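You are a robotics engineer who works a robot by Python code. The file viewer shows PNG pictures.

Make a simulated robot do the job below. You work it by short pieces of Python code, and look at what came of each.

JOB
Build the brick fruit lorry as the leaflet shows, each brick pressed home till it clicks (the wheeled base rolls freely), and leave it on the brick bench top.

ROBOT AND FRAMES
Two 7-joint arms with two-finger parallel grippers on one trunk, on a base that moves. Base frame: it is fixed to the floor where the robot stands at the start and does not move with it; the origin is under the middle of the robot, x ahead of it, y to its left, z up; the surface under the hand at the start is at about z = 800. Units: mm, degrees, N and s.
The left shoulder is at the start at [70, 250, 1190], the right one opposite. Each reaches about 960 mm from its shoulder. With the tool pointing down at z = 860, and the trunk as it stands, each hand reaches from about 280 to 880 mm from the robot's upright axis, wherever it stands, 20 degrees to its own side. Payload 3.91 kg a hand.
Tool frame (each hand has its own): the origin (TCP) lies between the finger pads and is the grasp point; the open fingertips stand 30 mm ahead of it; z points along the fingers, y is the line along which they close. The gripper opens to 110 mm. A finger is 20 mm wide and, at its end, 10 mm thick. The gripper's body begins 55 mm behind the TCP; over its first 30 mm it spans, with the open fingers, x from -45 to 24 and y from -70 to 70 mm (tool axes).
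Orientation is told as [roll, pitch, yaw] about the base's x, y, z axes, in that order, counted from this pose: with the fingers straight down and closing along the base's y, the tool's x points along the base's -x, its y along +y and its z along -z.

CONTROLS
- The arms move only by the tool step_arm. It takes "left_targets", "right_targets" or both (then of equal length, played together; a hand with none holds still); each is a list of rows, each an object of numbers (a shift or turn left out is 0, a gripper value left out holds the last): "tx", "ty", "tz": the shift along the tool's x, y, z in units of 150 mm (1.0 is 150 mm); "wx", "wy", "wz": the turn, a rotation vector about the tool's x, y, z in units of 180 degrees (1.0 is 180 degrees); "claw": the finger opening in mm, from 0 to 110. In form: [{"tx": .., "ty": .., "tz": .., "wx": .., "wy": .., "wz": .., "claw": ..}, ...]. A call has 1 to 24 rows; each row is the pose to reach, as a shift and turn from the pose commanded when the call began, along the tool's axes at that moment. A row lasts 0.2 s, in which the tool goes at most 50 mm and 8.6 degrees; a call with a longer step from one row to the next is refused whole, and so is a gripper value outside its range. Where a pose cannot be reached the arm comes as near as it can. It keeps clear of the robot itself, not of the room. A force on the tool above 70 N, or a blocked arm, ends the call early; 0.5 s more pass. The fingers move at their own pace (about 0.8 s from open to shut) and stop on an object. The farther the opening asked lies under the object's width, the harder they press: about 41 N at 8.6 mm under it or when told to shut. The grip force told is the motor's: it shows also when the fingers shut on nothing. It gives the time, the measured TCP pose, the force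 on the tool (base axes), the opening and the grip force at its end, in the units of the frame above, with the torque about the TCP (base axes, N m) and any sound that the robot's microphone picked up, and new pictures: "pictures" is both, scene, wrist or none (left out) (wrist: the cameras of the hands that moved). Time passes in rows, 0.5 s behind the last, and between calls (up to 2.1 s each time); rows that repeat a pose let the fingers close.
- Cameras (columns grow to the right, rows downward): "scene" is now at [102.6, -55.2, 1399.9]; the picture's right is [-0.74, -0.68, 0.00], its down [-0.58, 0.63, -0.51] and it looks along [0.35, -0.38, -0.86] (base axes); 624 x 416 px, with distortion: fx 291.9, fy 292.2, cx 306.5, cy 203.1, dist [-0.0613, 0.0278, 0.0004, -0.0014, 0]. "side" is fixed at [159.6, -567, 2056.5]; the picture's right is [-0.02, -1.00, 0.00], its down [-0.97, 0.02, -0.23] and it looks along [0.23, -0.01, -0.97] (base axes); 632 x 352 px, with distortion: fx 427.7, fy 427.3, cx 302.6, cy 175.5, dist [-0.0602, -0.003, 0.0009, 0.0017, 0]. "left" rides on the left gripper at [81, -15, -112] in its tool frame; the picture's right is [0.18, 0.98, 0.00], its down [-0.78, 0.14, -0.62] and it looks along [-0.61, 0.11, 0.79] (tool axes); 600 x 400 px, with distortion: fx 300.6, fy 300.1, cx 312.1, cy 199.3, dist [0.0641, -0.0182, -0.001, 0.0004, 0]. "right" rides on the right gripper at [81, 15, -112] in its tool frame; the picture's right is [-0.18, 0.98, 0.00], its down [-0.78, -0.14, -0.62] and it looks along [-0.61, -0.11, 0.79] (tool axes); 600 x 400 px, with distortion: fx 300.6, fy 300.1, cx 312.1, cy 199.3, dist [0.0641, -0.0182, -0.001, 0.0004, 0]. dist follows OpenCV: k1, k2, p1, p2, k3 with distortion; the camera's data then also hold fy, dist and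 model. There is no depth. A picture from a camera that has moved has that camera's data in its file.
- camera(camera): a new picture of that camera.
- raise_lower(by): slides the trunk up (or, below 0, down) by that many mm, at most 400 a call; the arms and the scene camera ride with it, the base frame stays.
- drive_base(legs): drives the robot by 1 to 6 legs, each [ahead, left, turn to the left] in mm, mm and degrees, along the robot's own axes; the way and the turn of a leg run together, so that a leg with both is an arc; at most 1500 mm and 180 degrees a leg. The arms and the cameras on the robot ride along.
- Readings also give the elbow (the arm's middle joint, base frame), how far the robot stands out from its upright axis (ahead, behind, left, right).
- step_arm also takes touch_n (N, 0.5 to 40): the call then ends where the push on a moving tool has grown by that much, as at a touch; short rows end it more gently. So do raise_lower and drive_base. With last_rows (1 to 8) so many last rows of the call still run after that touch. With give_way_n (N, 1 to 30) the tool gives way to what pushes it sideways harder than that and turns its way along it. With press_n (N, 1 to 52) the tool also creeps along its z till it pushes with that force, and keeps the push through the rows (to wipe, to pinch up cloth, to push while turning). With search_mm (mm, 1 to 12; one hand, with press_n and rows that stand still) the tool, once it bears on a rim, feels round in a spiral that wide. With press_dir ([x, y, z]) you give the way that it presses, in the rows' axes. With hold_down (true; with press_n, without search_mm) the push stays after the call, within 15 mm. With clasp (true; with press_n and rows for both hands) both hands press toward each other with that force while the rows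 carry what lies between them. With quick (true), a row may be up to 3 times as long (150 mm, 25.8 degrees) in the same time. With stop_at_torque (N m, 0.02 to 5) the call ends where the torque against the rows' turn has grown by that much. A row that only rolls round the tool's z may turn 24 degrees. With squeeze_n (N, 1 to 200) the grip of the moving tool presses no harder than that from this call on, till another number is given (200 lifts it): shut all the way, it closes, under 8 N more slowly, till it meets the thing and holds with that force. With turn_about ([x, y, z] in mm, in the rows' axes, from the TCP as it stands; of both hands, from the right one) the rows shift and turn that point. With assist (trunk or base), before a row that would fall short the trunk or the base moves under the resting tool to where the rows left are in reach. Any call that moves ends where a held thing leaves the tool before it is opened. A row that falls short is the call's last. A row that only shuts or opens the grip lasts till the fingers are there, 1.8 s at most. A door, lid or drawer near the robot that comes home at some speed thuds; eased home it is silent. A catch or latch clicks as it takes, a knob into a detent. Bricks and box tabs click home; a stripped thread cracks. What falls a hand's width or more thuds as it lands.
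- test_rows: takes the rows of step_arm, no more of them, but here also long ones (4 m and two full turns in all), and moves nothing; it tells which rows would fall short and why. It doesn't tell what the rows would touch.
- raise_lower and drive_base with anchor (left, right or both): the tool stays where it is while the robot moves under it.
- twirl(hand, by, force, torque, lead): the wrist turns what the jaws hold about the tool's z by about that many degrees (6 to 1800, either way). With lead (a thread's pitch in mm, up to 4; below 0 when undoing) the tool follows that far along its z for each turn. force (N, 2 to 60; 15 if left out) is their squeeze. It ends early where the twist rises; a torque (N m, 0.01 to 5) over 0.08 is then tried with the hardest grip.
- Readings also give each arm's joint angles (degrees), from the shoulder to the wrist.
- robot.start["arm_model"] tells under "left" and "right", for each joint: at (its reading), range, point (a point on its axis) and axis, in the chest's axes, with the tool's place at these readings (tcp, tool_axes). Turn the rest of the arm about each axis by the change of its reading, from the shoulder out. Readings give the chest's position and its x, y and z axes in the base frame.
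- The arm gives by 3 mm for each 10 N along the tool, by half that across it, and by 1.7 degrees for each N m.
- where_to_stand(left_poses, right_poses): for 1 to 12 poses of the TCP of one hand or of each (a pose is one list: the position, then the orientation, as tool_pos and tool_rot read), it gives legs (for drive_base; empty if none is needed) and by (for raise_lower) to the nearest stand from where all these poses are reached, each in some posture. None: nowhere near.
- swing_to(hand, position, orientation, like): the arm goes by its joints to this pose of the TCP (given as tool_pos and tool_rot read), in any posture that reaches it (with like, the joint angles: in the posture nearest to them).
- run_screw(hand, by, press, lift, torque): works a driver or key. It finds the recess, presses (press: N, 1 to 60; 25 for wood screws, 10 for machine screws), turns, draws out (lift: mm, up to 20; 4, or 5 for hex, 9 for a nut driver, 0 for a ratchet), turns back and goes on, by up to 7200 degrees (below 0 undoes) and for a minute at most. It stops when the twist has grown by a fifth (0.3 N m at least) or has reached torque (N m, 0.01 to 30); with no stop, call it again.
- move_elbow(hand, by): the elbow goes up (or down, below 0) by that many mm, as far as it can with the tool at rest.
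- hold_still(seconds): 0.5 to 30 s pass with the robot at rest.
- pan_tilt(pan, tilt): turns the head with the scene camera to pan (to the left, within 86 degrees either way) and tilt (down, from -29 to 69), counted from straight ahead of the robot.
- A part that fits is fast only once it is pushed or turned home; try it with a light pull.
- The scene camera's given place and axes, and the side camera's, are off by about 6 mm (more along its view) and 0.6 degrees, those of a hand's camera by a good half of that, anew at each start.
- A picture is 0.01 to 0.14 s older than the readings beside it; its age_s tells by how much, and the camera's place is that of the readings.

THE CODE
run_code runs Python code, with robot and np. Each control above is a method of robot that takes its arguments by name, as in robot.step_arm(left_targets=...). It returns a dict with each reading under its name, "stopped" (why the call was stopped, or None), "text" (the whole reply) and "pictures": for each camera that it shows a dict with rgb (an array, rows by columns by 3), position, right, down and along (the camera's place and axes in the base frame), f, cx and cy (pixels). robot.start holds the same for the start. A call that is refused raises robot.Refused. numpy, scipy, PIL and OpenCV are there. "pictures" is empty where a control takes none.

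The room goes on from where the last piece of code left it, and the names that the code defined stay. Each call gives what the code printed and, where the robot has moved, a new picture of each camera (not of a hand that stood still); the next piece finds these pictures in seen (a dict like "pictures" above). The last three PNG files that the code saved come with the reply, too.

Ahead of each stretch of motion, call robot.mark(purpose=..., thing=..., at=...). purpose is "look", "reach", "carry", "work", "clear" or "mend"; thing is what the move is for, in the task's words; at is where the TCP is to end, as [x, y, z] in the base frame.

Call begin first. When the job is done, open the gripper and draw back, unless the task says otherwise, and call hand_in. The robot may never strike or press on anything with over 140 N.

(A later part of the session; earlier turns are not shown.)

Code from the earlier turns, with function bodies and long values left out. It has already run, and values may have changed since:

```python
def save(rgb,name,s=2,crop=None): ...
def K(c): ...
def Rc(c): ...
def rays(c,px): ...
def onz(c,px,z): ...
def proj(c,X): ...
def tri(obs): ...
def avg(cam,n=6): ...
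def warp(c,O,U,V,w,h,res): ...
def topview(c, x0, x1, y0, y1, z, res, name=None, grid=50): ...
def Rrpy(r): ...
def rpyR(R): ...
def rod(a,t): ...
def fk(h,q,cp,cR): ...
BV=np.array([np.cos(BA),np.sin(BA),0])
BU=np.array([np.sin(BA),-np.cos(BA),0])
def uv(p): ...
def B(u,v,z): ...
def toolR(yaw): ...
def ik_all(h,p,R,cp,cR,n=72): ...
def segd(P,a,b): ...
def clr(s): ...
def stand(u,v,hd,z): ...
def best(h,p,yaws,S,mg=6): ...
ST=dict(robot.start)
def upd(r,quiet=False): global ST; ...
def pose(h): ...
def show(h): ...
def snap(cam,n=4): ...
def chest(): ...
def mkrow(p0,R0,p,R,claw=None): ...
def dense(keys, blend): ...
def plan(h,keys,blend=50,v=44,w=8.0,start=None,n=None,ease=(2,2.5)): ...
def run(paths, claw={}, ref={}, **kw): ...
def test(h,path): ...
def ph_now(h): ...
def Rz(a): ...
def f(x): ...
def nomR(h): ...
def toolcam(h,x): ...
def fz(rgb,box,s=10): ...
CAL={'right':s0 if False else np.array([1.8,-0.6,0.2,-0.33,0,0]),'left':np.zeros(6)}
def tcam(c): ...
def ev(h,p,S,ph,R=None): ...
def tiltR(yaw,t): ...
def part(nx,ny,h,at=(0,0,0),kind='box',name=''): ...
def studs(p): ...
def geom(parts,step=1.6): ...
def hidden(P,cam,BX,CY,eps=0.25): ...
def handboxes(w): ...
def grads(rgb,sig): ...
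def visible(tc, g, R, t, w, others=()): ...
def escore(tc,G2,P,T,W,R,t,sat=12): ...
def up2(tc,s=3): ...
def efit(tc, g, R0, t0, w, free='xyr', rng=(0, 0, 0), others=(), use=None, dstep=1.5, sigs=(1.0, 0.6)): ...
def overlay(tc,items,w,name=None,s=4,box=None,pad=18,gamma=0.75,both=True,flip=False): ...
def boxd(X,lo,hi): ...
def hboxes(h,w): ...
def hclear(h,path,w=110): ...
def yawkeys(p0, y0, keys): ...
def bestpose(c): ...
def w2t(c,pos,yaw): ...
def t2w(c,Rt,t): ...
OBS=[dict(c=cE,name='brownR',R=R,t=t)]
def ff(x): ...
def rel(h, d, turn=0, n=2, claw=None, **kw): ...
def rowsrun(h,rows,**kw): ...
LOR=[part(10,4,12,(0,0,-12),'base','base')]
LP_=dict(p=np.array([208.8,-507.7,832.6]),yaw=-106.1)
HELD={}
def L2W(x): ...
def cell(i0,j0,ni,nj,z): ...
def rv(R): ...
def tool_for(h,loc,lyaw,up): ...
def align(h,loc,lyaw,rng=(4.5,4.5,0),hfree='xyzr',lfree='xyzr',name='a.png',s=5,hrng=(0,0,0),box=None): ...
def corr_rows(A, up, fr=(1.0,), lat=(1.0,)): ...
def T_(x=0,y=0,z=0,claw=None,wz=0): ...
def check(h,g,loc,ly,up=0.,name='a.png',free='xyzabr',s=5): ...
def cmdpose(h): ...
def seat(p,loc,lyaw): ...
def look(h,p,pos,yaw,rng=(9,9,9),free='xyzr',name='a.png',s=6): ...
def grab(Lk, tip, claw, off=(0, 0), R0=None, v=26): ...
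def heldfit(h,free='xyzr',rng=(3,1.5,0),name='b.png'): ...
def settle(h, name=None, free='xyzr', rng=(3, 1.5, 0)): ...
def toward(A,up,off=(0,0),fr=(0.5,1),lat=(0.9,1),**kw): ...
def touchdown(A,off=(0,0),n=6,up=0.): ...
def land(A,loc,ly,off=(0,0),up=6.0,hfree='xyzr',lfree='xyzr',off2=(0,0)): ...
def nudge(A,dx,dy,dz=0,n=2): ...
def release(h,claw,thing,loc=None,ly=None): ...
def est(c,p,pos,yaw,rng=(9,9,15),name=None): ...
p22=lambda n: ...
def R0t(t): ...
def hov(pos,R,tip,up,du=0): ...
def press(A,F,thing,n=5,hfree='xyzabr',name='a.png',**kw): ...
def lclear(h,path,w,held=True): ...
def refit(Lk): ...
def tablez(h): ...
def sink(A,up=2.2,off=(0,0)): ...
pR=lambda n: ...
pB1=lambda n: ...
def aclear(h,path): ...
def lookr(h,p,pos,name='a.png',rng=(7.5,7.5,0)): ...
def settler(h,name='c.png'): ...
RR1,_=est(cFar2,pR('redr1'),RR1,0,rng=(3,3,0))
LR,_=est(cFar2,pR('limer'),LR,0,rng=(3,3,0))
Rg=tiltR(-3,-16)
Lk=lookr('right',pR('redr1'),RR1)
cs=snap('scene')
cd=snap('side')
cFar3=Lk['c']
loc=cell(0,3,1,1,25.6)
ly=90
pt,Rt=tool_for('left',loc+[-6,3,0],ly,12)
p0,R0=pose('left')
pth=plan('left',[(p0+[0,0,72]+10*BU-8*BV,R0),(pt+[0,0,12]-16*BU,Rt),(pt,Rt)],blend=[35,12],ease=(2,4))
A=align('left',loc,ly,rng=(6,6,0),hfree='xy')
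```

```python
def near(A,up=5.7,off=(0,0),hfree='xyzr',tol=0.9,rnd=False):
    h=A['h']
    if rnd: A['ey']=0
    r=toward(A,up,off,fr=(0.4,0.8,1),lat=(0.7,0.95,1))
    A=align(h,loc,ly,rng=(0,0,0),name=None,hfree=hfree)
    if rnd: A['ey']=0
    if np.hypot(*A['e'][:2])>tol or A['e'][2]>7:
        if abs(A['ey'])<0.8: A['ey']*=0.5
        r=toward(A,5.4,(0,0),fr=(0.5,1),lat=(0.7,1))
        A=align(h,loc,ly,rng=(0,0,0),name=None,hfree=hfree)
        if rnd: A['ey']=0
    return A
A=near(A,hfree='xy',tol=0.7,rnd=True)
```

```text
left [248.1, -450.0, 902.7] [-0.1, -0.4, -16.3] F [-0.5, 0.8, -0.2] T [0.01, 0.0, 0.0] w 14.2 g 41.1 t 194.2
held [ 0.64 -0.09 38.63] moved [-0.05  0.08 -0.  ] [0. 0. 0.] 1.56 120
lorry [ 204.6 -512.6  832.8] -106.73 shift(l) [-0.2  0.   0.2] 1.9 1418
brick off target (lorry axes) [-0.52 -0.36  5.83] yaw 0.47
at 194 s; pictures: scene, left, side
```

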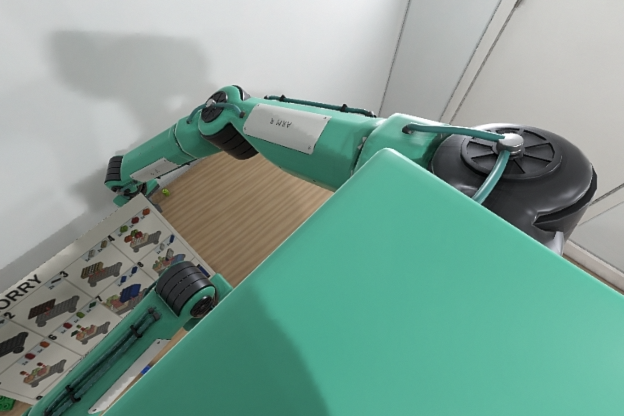

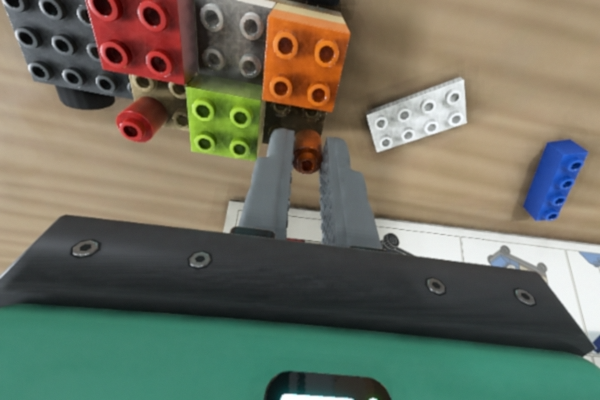

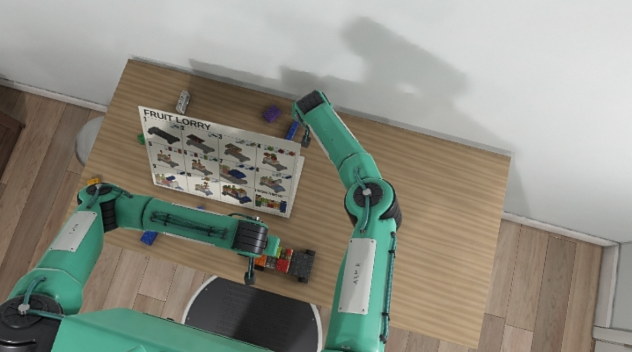

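```python
r=sink(A,up=2.7)
A=align('left',loc,ly,rng=(0,0,0),hfree='xy');A['ey']=0
```

```text
left [249.9, -451.2, 899.8] [-0.2, -0.4, -16.3] F [1.0, -0.2, 1.2] T [-0.03, -0.02, 0.0] w 14.2 g 41.4 t 195.6
held [ 0.62 -0.09 38.63] moved [-0.02  0.   -0.  ] [0. 0. 0.] 1.52 120
lorry [ 205.  -513.   832.5] -106.68 shift(l) [ 0.2  0.5 -0.1] 1.89 1389
brick off target (lorry axes) [-0.11  0.36  2.85] yaw 0.39
at 196 s; pictures: scene, side, a.png
```

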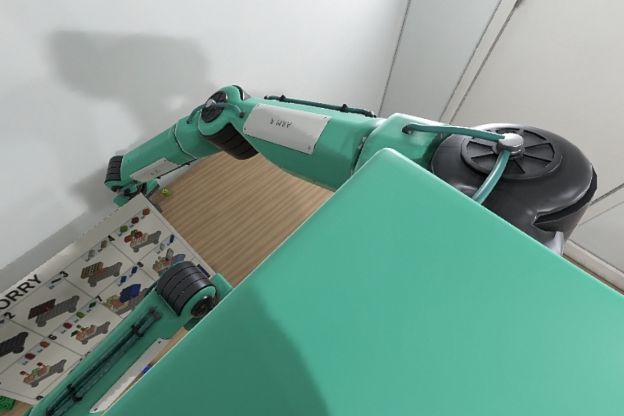

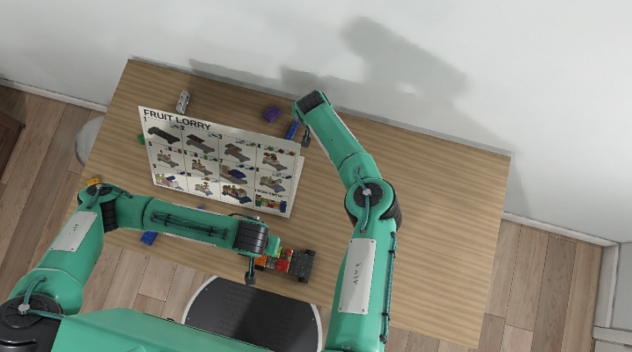

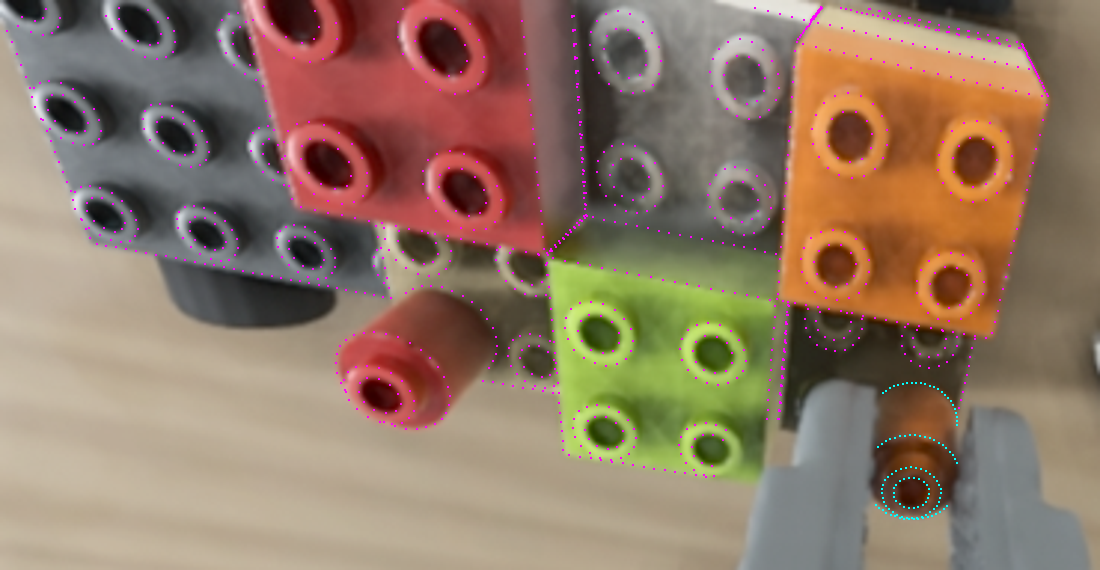

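```python
A=press(A,9,'orange round brick',n=4,hfree='xy')
c=A['c'];tc=tcam(c);Rl,tl,s2,n2=efit(tc,geom(LOR),A['Rl'],A['tl'],c['w'],'xyzabr',others=[(HELD['left']['g'],HELD['left']['R'],HELD['left']['t'])]);print('lorry tilt',rv(A['Rl'].T@Rl))
```

```text
['heard: click']
left [248.9, -451.3, 897.7] [-0.2, -0.5, -16.3] F [1.7, -0.2, 6.8] T [0.02, -0.01, 0.02] w 14.2 g 41.3 t 196.7
held [ 0.57 -0.06 38.63] moved [-0.05  0.02 -0.  ] [0. 0. 0.] 1.46 120
lorry [ 204.6 -513.3  833.4] -106.64 shift(l) [ 0.4 -0.3  0.8] 1.92 1396
brick off target (lorry axes) [-0.08  0.36 -0.48] yaw 0.4
lorry tilt [ 0.1990599  -0.26726886 -0.04846974]
at 197 s; pictures: scene, left, side, a.png
```

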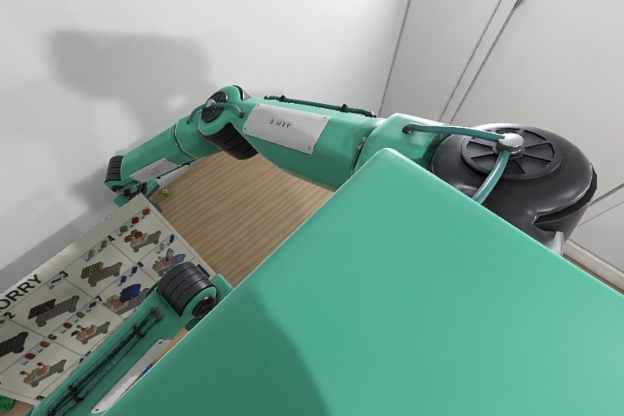

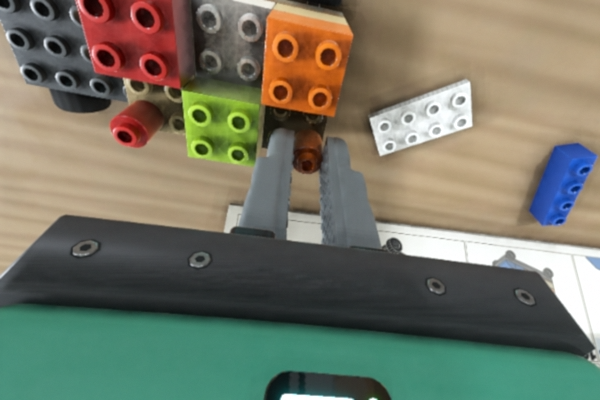

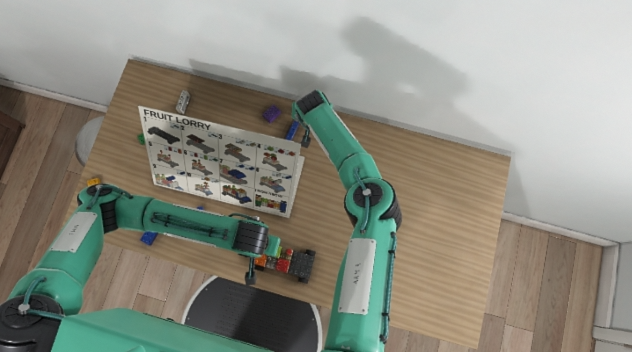

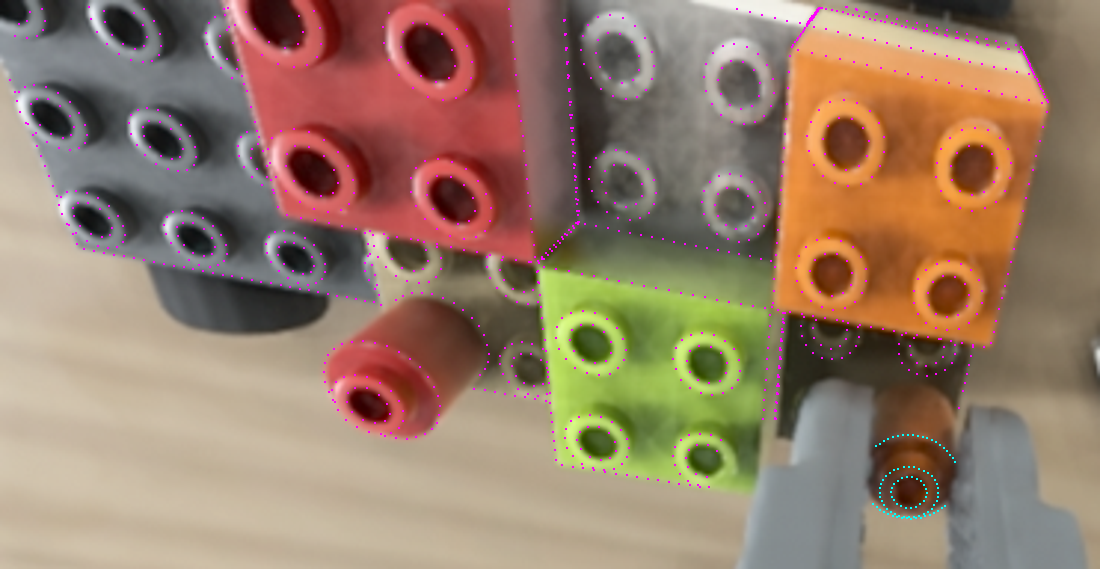

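```python
release('left',21,'orange round brick',loc,ly)
pG=part(2,2,6.4,name='green')
cT=[o['c'] for o in OBS if o['name']=='tan'][0]
GR,gy=est(cT,pG,[582,-78],-60,rng=(9,9,21),name='a.png')
for yw in(gy,gy+90,gy-90):
    Rg=toolR(yw);print(round(yw),[ev('left',hov(GR,Rg,2,0),chest(),ph,Rg) for ph in(90,)],end=' ');hclear('left',[(hov(GR,Rg,2,z),Rg) for z in(0,45)],50)
```

```text
left [248.5, -451.5, 897.4] [0.0, -0.3, -16.3] F [1.1, 0.5, -0.2] T [0.0, -0.03, 0.03] w 21.3 g 0.0 t 197.5
green [585.8 -81.2 800.7] [-84. 585.] -60.9 1.94 225
-61 [(85, 49)] leaflet 9 at 1 / 2 wall 171
29 [(85, 49)] leaflet 0 at 0 / 2 wall 171
-151 [(85, 49)] leaflet 20 at 0 / 2 wall 168
at 198 s; pictures: scene, left, side, a.png
```

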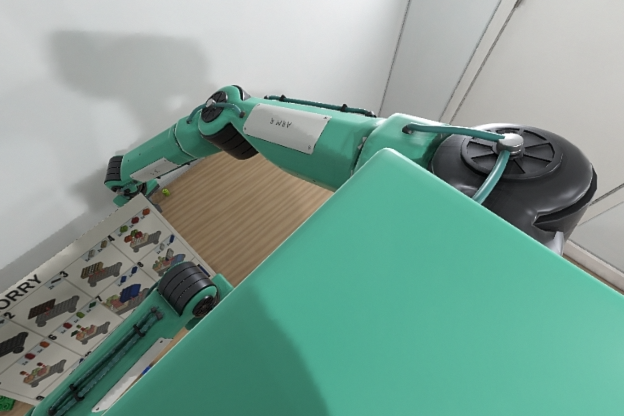

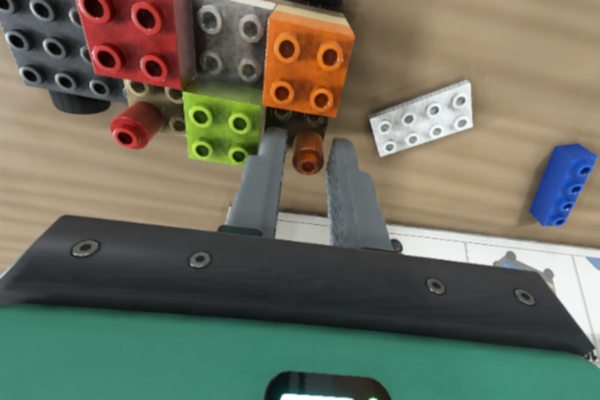

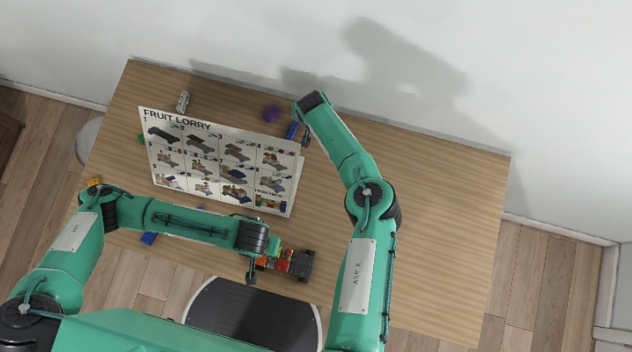

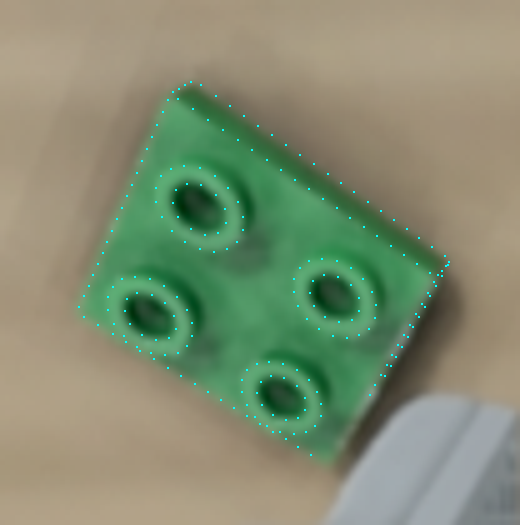

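```python
p0,R0=pose('left');Rg=toolR(gy)
pth=plan('left',[(p0+[0,0,38],R0),(B(-135,385,925),toolR(-45)),(hov(GR,Rg,2,42,-22),Rg)],blend=[20,110],v=48)
hclear('left',pth,52);hclear('left',[(hov(GR,Rg,2,0),Rg)],52);lclear('left',pth,21,False)
robot.mark(purpose='reach',thing='green 2x2 plate',at=hov(GR,Rg,2,0).round().tolist())
r=run({'left':pth},claw={'left':[21,21,21,52]})
Lk=look('left',pG,GR,gy,rng=(6,6,3));refit(Lk)
```

```text
leaflet 29 at 14 / 17 wall 171
leaflet 20 at 0 / 1 wall 171
lorry clearance hand 6.2 brick 99.0 at 0 / 49
["left joints allow a turn about the tool's z of: [150.0, -190.0]"]
left [589.2, -60.7, 872.6] [-0.1, 0.0, -60.6] F [0.4, 0.1, 0.1] w 52.3 g 0.1 q [49.7, 59.9, -77.3, 83.3, 72.2, -65.4, -19.1] el [322.8, 147.1, 1224.8] chest [-66.9, -347.3, 1361.6] t 201.9
brick in tool [-17.28 -12.37  72.61] world [586.5 -81.1 799.9] -60.52 score 1.8 221
refit [-16.91 -12.38  71.86] [586.3 -80.8 800.7] -60.51
at 202 s; pictures: scene, left, side, a.png
```

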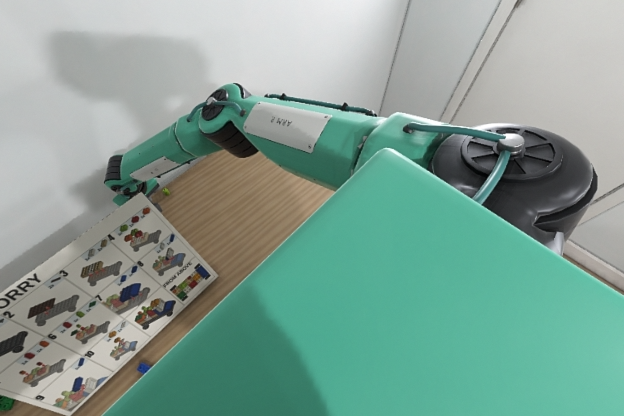

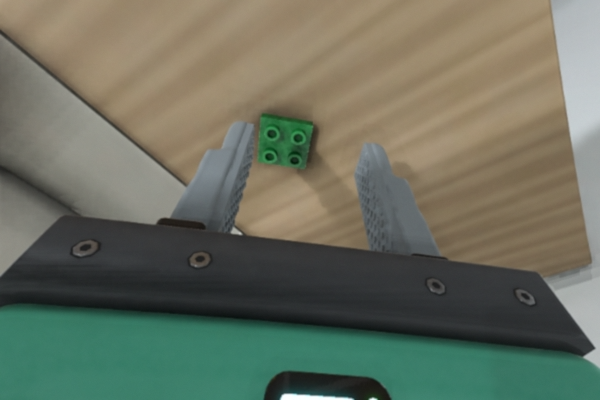

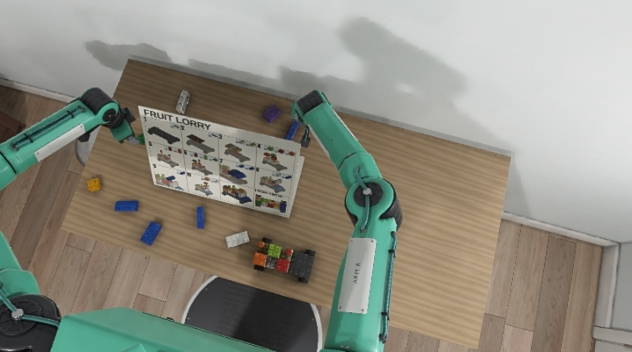

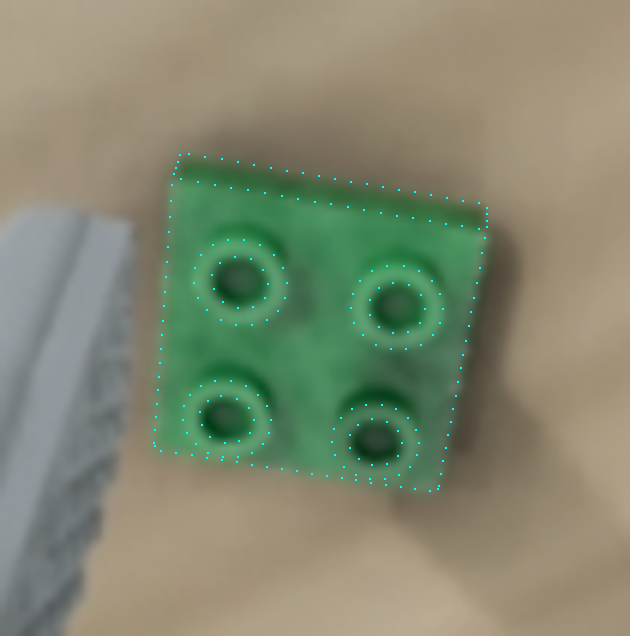

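```python
r=grab(Lk,2.3,18);settle('left',name='b.png');tablez('left')
LP_['p'][:2]=[205.5,-512]
loc=cell(4,0,1,1,44.8);ly=90
pt,Rt=tool_for('right',loc,ly,13);print(pt,rpyR(Rt),uv(pt))
p0,R0=pose('right')
pth=plan('right',[(p0+[0,0,50]+14*BU-12*BV,R0),(B(565,690,915),R0),(B(560,400,950),Rt),(pt+[0,0,22],Rt),(pt,Rt)],blend=[25,70,80,14],ease=(2,4),v=46)
hclear('right',pth,16);lclear('right',pth,16);aclear('right',pth);test('right',pth)
```

```text
leaflet 20 at 3 / 4 wall 170
left [589.1, -78.8, 835.1] [0.0, -0.1, -60.7] F [0.0, -1.0, 0.7] T [0.01, -0.02, 0.01] w 30.9 g 40.9 t 203.6
held [-0.29 -0.05 33.72] moved [-0.29 -0.05  1.42] [0.02 0.1  0.03] 1.71 189
underside by fit 800.56 bench 800.7
[ 178.35748518 -495.55641172  929.16365674] [ -0.25231089 -16.26170588 -16.56591261] [426.65912592 308.78720826]
leaflet 37 at 1 / 17 wall 18
lorry clearance hand 16.1 brick 8.5 at 48 / 49
arm axis to leaflet [72, 89, 103, 119, 140, 154, 163, 181, 207, 237, 265, 287, 303, 312, 307, 299, 297]
every row is in reach
at 204 s; pictures: scene, left, side, b.png
```

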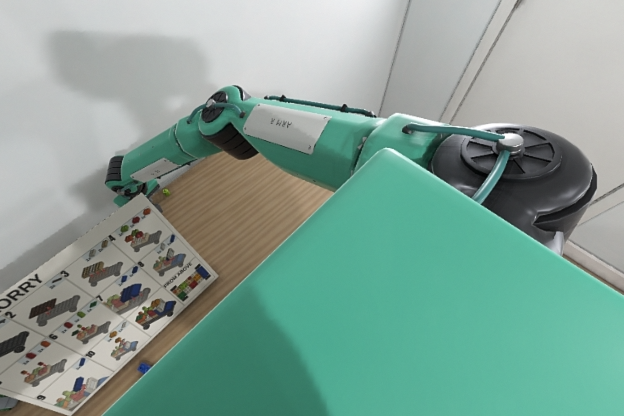

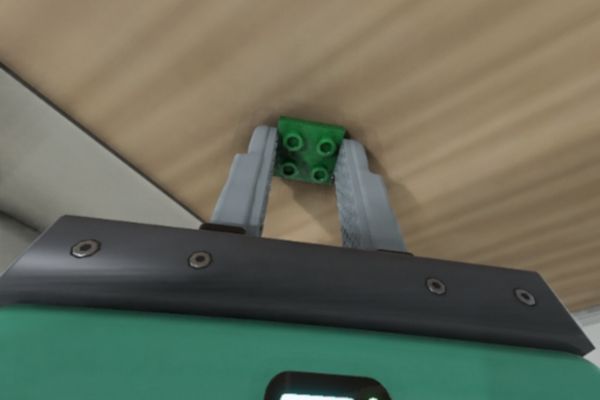

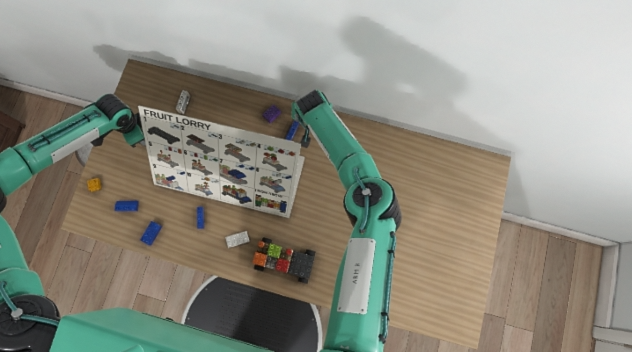

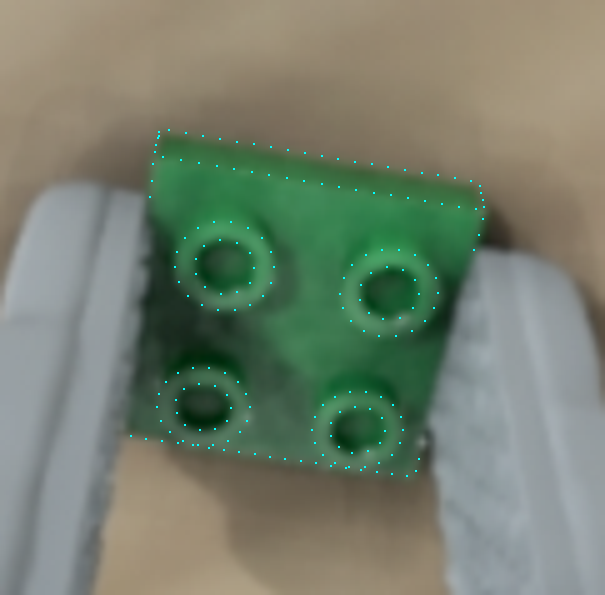

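```python
robot.mark(purpose='carry',thing='second red round brick',at=tool_for('right',loc,ly,0)[0].round().tolist())
r=run({'right':pth})
A=align('right',loc,ly,rng=(6,6,0),hfree='xy')
H=HELD['right'];tc=tcam(A['c'])
R,t,scv,n=efit(tc,H['g'],H['R'],H['t'],A['c']['w'],'xyb');print(t,rv(H['R'].T@R),scv)
overlay(tc,[(H['g'],H['R'],H['t'])],A['c']['w'],'b.png',s=8,pad=12)
```

```text
["right joints allow a turn about the tool's z of: [260.0, -140.0]"]
right [177.7, -495.3, 927.2] [0.1, -16.1, -16.5] F [0.3, 0.1, -0.2] w 14.3 g 41.4 q [63.0, 23.2, -120.7, 132.6, -150.9, 88.8, -58.0] el [196.7, -836.1, 1184.8] chest [-68.8, -347.3, 1366.5] t 208.0
held [ 4.8   0.09 38.98] moved [ 0.39 -0.09 -0.11] [0. 0. 0.] 1.61 108
lorry [ 204.8 -514.5  832.2] -106.51 shift(l) [ 2.6  0.  -0.4] 1.96 1580
brick off target (lorry axes) [-1.6  -1.58 11.78] yaw 0.0
[ 4.42565482e+00 -3.11588368e-03  3.90868932e+01] [-1.03288309e-17 -1.76831121e+00  1.67640965e-18] 1.6442671682217314
at 208 s; pictures: scene, right, side, a.png, b.png
```

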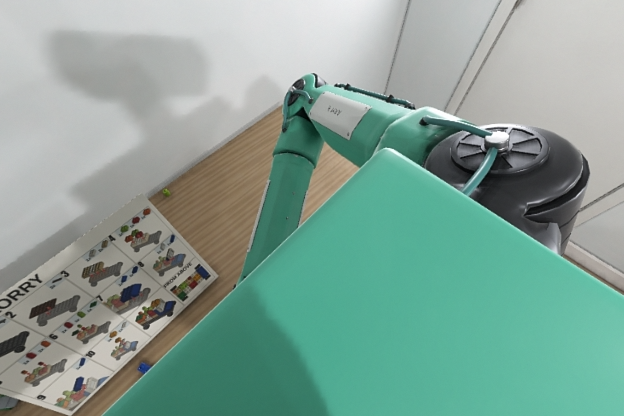

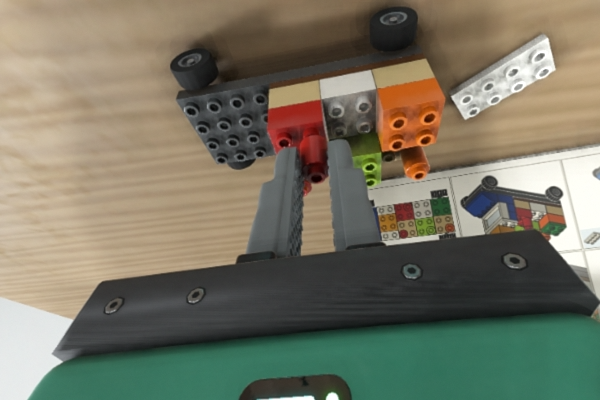

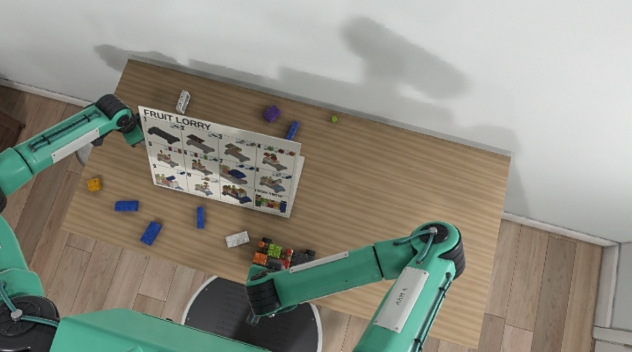

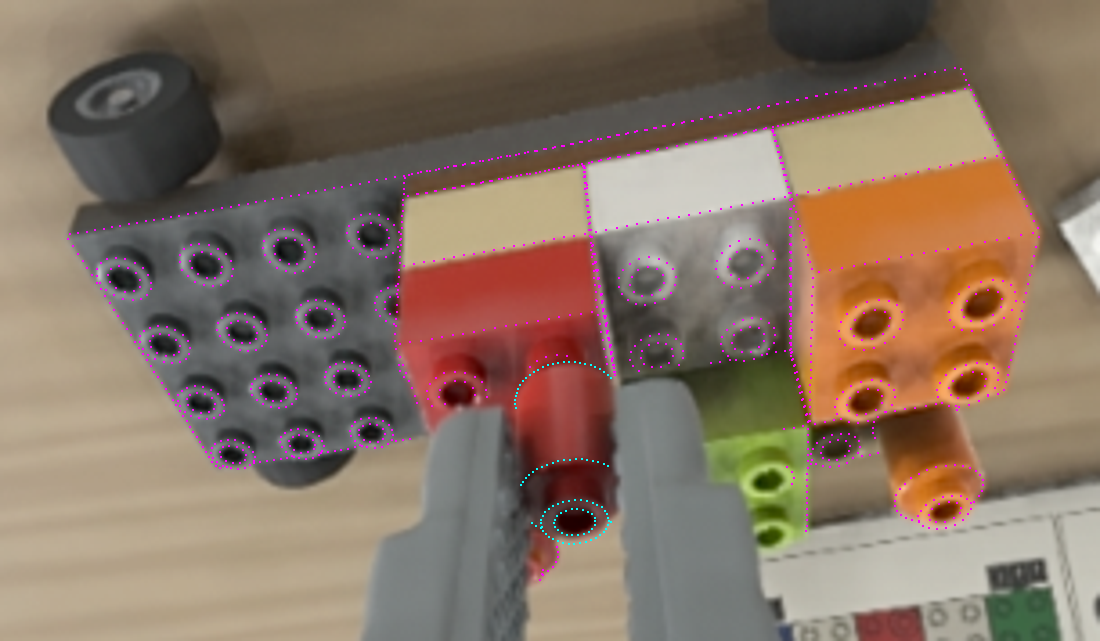

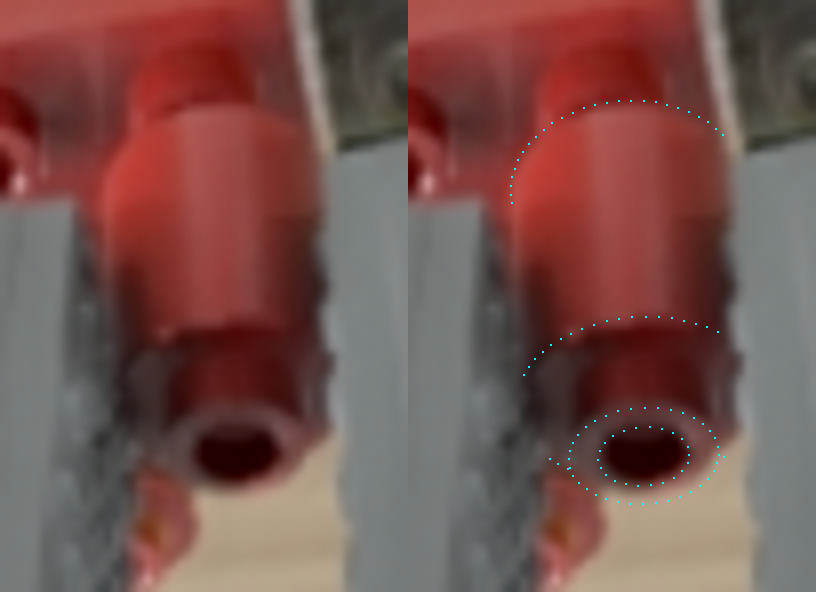

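```python
def near(A,up=5.7,off=(0,0),hfree='xyzr',tol=0.9,rnd=False,aim=(0,0)):
    h=A['h']
    if rnd: A['ey']=0
    r=toward(A,up,np.add(off,aim),fr=(0.4,0.8,1),lat=(0.7,0.95,1))
    A=align(h,loc,ly,rng=(0,0,0),name=None,hfree=hfree)
    if rnd: A['ey']=0
    if np.hypot(*(A['e'][:2]-aim))>tol or A['e'][2]>7:
        if abs(A['ey'])<0.8: A['ey']*=0.5
        r=toward(A,5.4,aim,fr=(0.5,1),lat=(0.7,1))
        A=align(h,loc,ly,rng=(0,0,0),name=None,hfree=hfree)
        if rnd: A['ey']=0
    return A
A=near(A,hfree='xy',tol=0.7,rnd=True,aim=(0,0.5))
```

```text
right [180.1, -499.5, 921.7] [0.2, -16.0, -16.5] F [-0.1, 0.1, -0.4] T [-0.01, -0.02, 0.0] w 14.3 g 40.8 t 208.9
held [ 4.74 -0.   39.  ] moved [-0.06 -0.09  0.02] [0. 0. 0.] 1.7 108
lorry [ 204.9 -513.6  831.5] -106.49 shift(l) [-1.  -0.2 -1.1] 1.95 1598
brick off target (lorry axes) [1.73 2.32 6.11] yaw 0.04
right [178.5, -498.4, 921.1] [0.1, -16.0, -16.5] F [0.2, -0.5, 0.3] T [0.0, 0.01, 0.01] w 14.3 g 40.9 t 209.5
held [ 4.86  0.06 38.96] moved [ 0.12  0.06 -0.04] [0. 0. 0.] 1.77 108
lorry [ 204.8 -514.9  831.7] -106.42 shift(l) [ 1.3  0.3 -0.9] 1.97 1559
brick off target (lorry axes) [0.09 0.29 5.77] yaw -0.0
at 210 s; pictures: scene, right, side
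```

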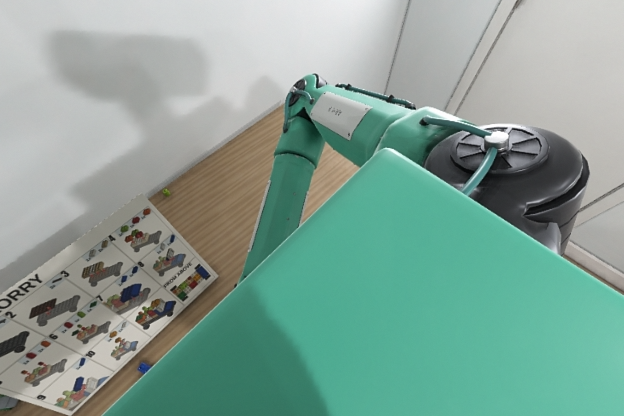

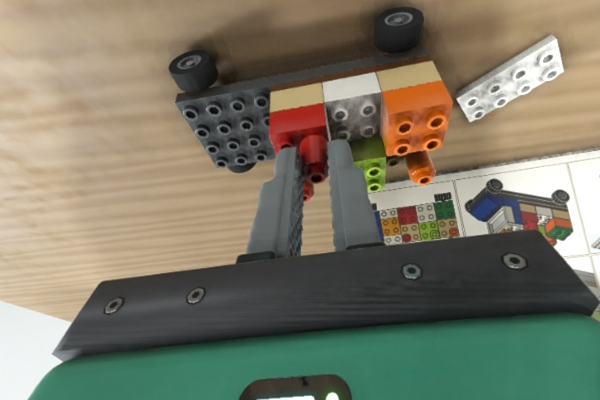

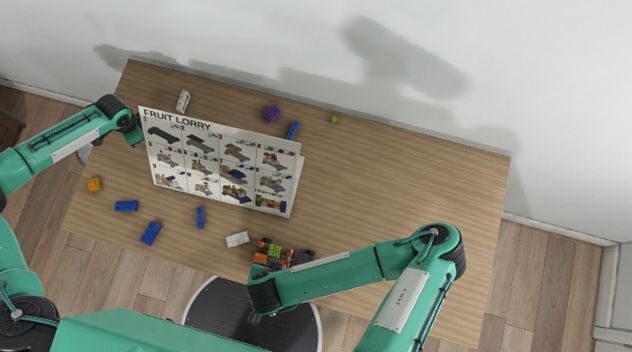

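```python
r=sink(A,up=2.7,off=(0.09,0.45))
A=align('right',loc,ly,rng=(0,0,0),hfree='xy');A['ey']=0
if A['e'][2]<3.6 and ST['right_contact_force'][2]<2.5: A=press(A,11,'second red round brick',n=4,hfree='xy')
```

```text
right [178.2, -496.7, 920.3] [0.3, -16.1, -16.5] F [0.0, 1.1, 7.4] T [0.04, -0.05, -0.01] w 14.3 g 40.8 t 210.7
held [4.810e+00 2.000e-02 3.898e+01] moved [-0.05 -0.03  0.02] [0. 0. 0.] 1.81 108
lorry [ 204.6 -513.2  831.9] -106.45 shift(l) [-1.5 -0.7 -0.7] 1.97 1549
brick off target (lorry axes) [ 0.59 -0.19  4.93] yaw 0.02
at 211 s; pictures: scene, side, a.png
```

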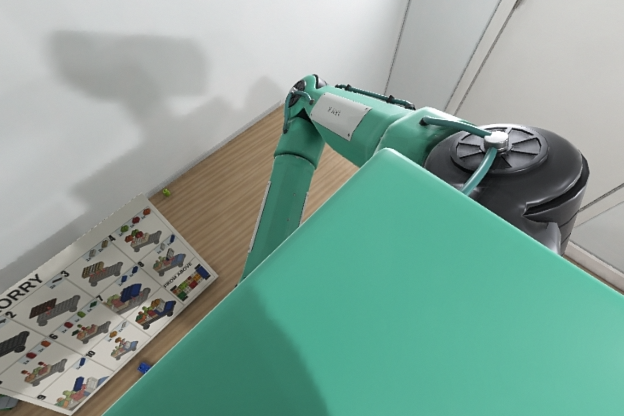

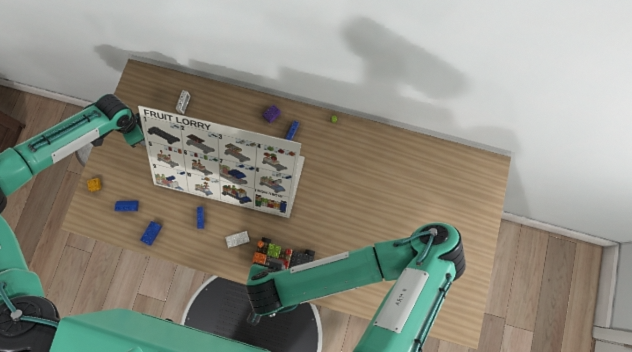

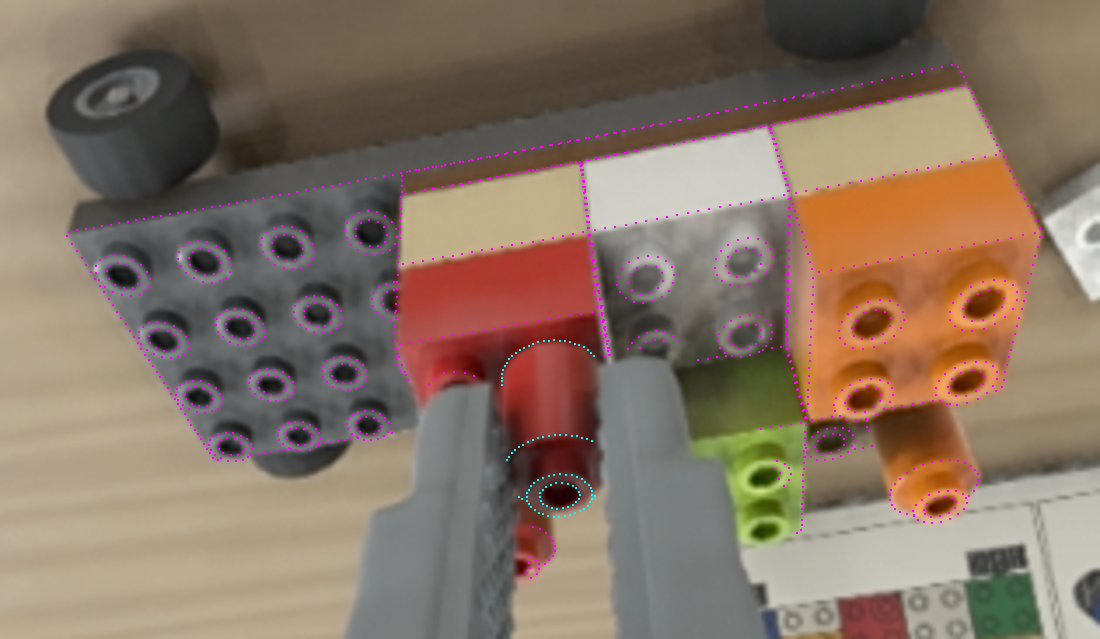

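```python
def rimfix(A,z=4.45):
    h=A['h'];H=HELD[h];cam=toolcam(h,CAL[h])['position'];d=H['t']+H['R']@[0,0,H['p']['h']*0.7]-cam;dl=A['Rl'].T@d;k=(z-A['e'][2])/dl[2]
    H['t']=H['t']+k*d;A['e']=A['e']+k*dl;print('rim-corrected',A['e'].round(2))
def unload(A,dx,dy,extra=0.9):
    h=A['h'];F=max(0,ST[h+'_contact_force'][2]);u=0.3*F+(1.3 if h=='right' else 0.5)+extra
    return rowsrun(h,[T_(*(A['Rl']@[0,0,u])),T_(*(A['Rl']@[dx,dy,u]))])
robot.mark(purpose='mend',thing='second red round brick',at=(pose('right')[0]+[0,0,1]).round().tolist())
rimfix(A)
r=unload(A,-A['e'][0],-A['e'][1]+0.2)
A=align('right',loc,ly,rng=(0,0,0),name=None,hfree='xy');A['ey']=0
```

```text
rim-corrected [0.64 0.32 4.45]
right [178.7, -497.3, 922.0] [0.1, -16.0, -16.5] F [0.6, 0.8, 0.4] T [0.0, -0.03, -0.03] w 14.3 g 40.9 t 211.3
held [4.490e+00 1.000e-02 3.956e+01] moved [ 0.04  0.05 -0.01] [0. 0. 0.] 1.8 108
lorry [ 205.4 -514.   832.2] -106.42 shift(l) [ 0.5  1.  -0.4] 1.98 1559
brick off target (lorry axes) [0.03 0.29 5.87] yaw -0.05
at 211 s; pictures: scene, side
```

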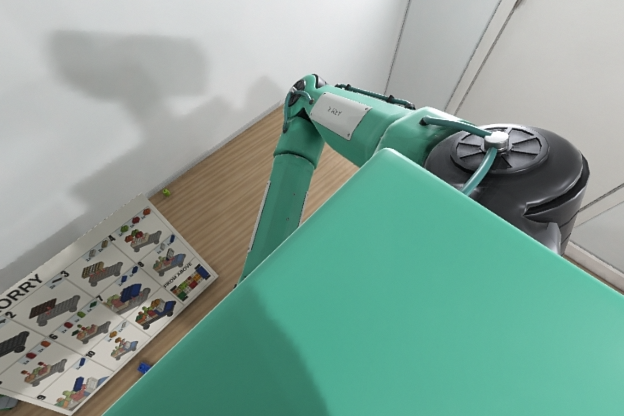

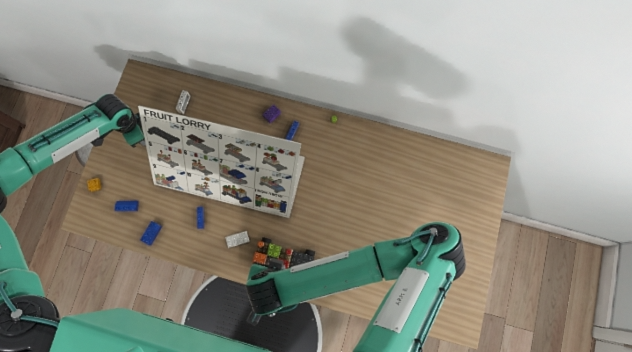

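```python
r=nudge(A,-0.1,0,-1.0,n=1)
A=align('right',loc,ly,rng=(0,0,0),name=None,hfree='xy');A['ey']=0
```

```text
right [179.1, -497.2, 921.6] [0.1, -16.0, -16.5] F [-0.2, -0.1, -0.9] T [0.01, 0.01, 0.01] w 14.3 g 40.6 t 211.8
held [ 4.56 -0.1  39.54] moved [ 0.07 -0.11 -0.02] [0. 0. 0.] 1.8 108
lorry [ 205.4 -514.1  832.1] -106.44 shift(l) [ 0.   0.  -0.5] 1.97 1556
brick off target (lorry axes) [-0.08  0.57  5.48] yaw -0.03
at 212 s; pictures: scene, side
```

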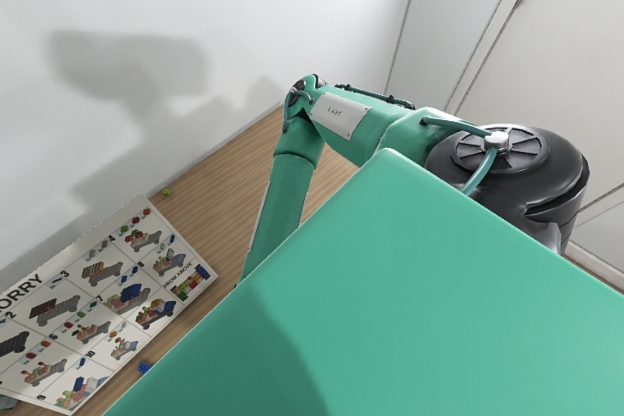

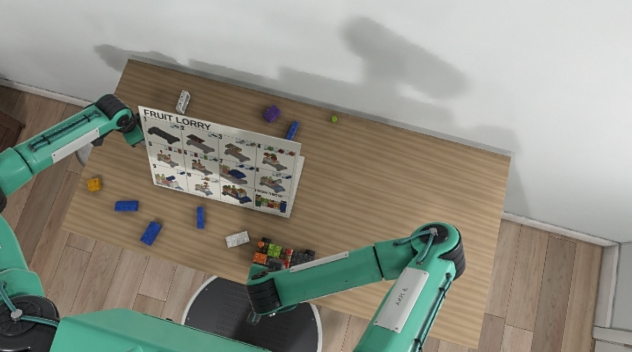

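```python
r=nudge(A,-0.05,-0.15,-2.4,n=3)
A=align('right',loc,ly,rng=(0,0,0),hfree='xy');A['ey']=0
if A['e'][2]<4.0 and ST['right_contact_force'][2]<2.5: A=press(A,11,'second red round brick',n=4,hfree='xy')
```

```text
right [178.7, -495.3, 920.2] [0.1, -16.1, -16.5] F [1.1, -0.3, 2.4] T [-0.04, -0.1, -0.03] w 14.3 g 41.6 t 212.6
held [ 4.53 -0.13 39.55] moved [-0.03 -0.03  0.01] [0. 0. 0.] 1.85 108
lorry [ 205.4 -512.8  832.8] -106.39 shift(l) [-1.2 -0.4  0.2] 1.96 1528
brick off target (lorry axes) [-0.24 -0.05  3.49] yaw -0.02
['heard: click']
right [177.9, -495.7, 915.9] [0.1, -16.4, -16.4] F [2.6, -1.1, 10.7] T [-0.12, -0.13, -0.04] w 14.3 g 40.6 t 213.6
held [ 4.8  -0.09 39.48] moved [ 0.27  0.04 -0.08] [0. 0. 0.] 1.62 108
lorry [ 205.2 -513.3  831.4] -106.47 shift(l) [ 0.6 -0.  -1.2] 1.98 1506
brick off target (lorry axes) [-0.25 -0.43  0.42] yaw 0.01
at 214 s; pictures: scene, right, side, a.png
```

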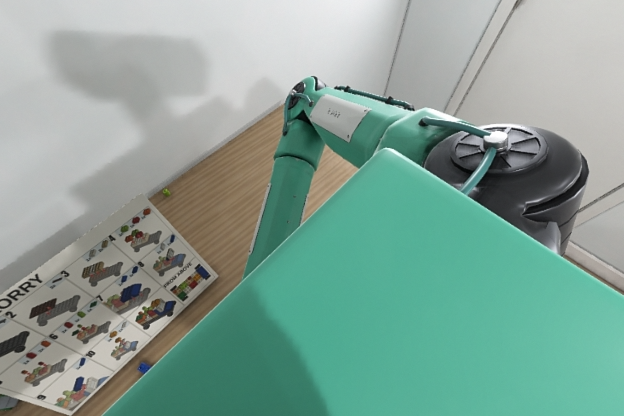

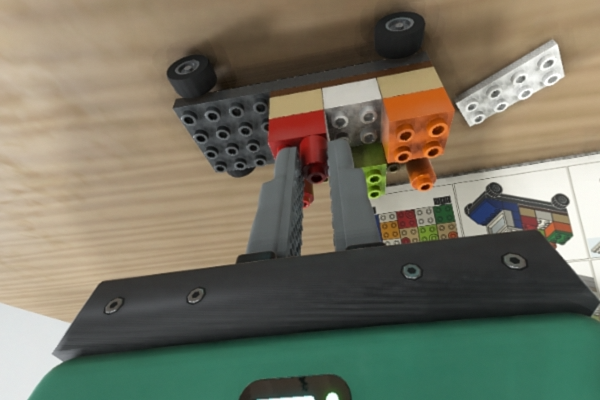

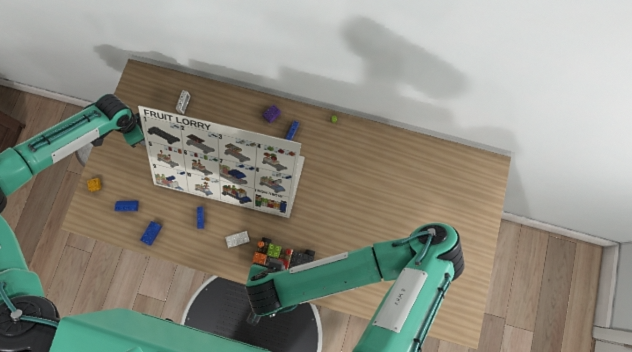

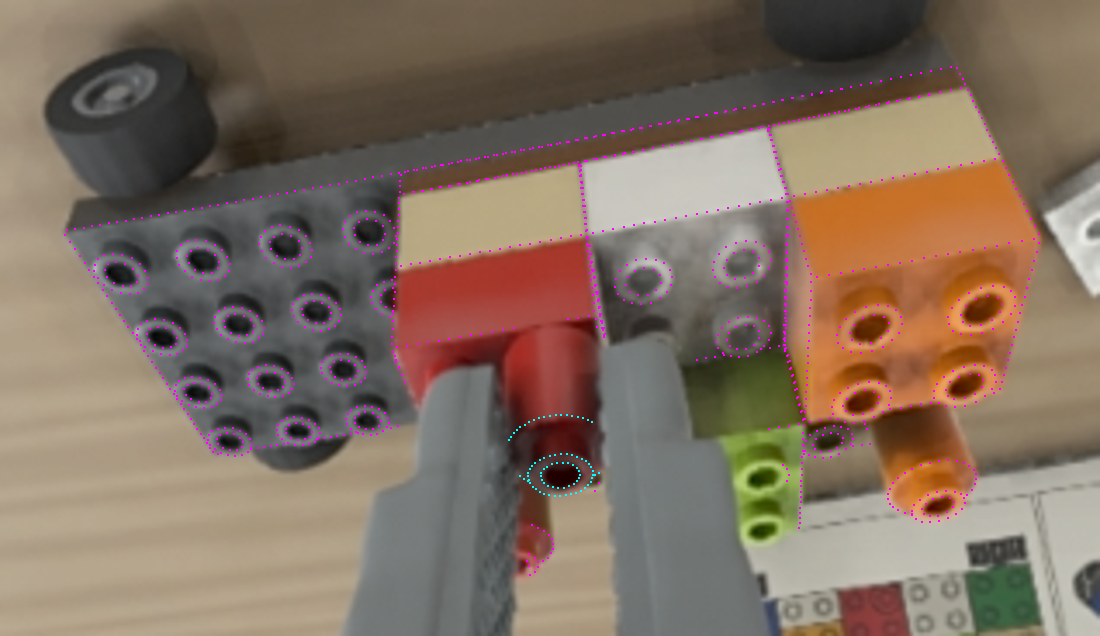

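```python
release('right',28,'second red round brick',loc,ly)
LR,_=est(cFar3,pR('limer'),LR,0,rng=(3,3,0))
p0,R0=pose('right');Rg=tiltR(-12,-13)
pth=plan('right',[(p0+[0,0,40],R0),(B(555,410,950),R0),(B(555,690,910),Rg),(hov(LR,Rg,8,42,8)-8*BV,Rg)],blend=[20,80,70],v=46)
hclear('right',pth,32);lclear('right',pth,28,False);aclear('right',pth);hclear('right',[(hov(LR,Rg,8,0),Rg)],32);aclear('right',[(hov(LR,Rg,8,0),Rg)])
robot.mark(purpose='reach',thing='lime round brick',at=hov(LR,Rg,8,0).round().tolist())
r=run({'right':pth},claw={'right':[28,28,28,32]});print(ph_now('right'))
Lk=lookr('right',pR('limer'),LR)
```

```text
right [177.2, -494.1, 917.2] [-0.3, -16.0, -16.3] F [0.2, -0.2, 0.2] T [-0.02, 0.02, -0.02] w 28.2 g 0.0 t 214.4
limer [ 629.  -672.8  800.7] [472. 791.] 3.6 1.83 72
leaflet 62 at 13 / 15 wall 25
lorry clearance hand 7.9 brick 99.0 at 0 / 43
arm axis to leaflet [305, 316, 305, 287, 267, 239, 208, 178, 155, 142, 137, 135, 132, 128, 125]
leaflet 84 at 0 / 1 wall 17
arm axis to leaflet [113]
["right joints allow a turn about the tool's z of: [310.0, -30.0]"]
right [610.3, -677.4, 880.4] [0.2, -13.1, -12.2] F [-0.3, 0.3, -0.1] w 32.2 g 0.2 q [73.7, 13.3, -111.7, 51.7, -97.3, 49.7, -137.7] el [261.5, -781.7, 1251.1] chest [-65.7, -348.6, 1368.6] t 217.9
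(np.float64(73.0), 133)
round in tool [ 3.33  9.11 81.06] world [ 628.  -672.4  800.7] -12.19 score 1.82 145
at 218 s; pictures: scene, right, side, a.png
```

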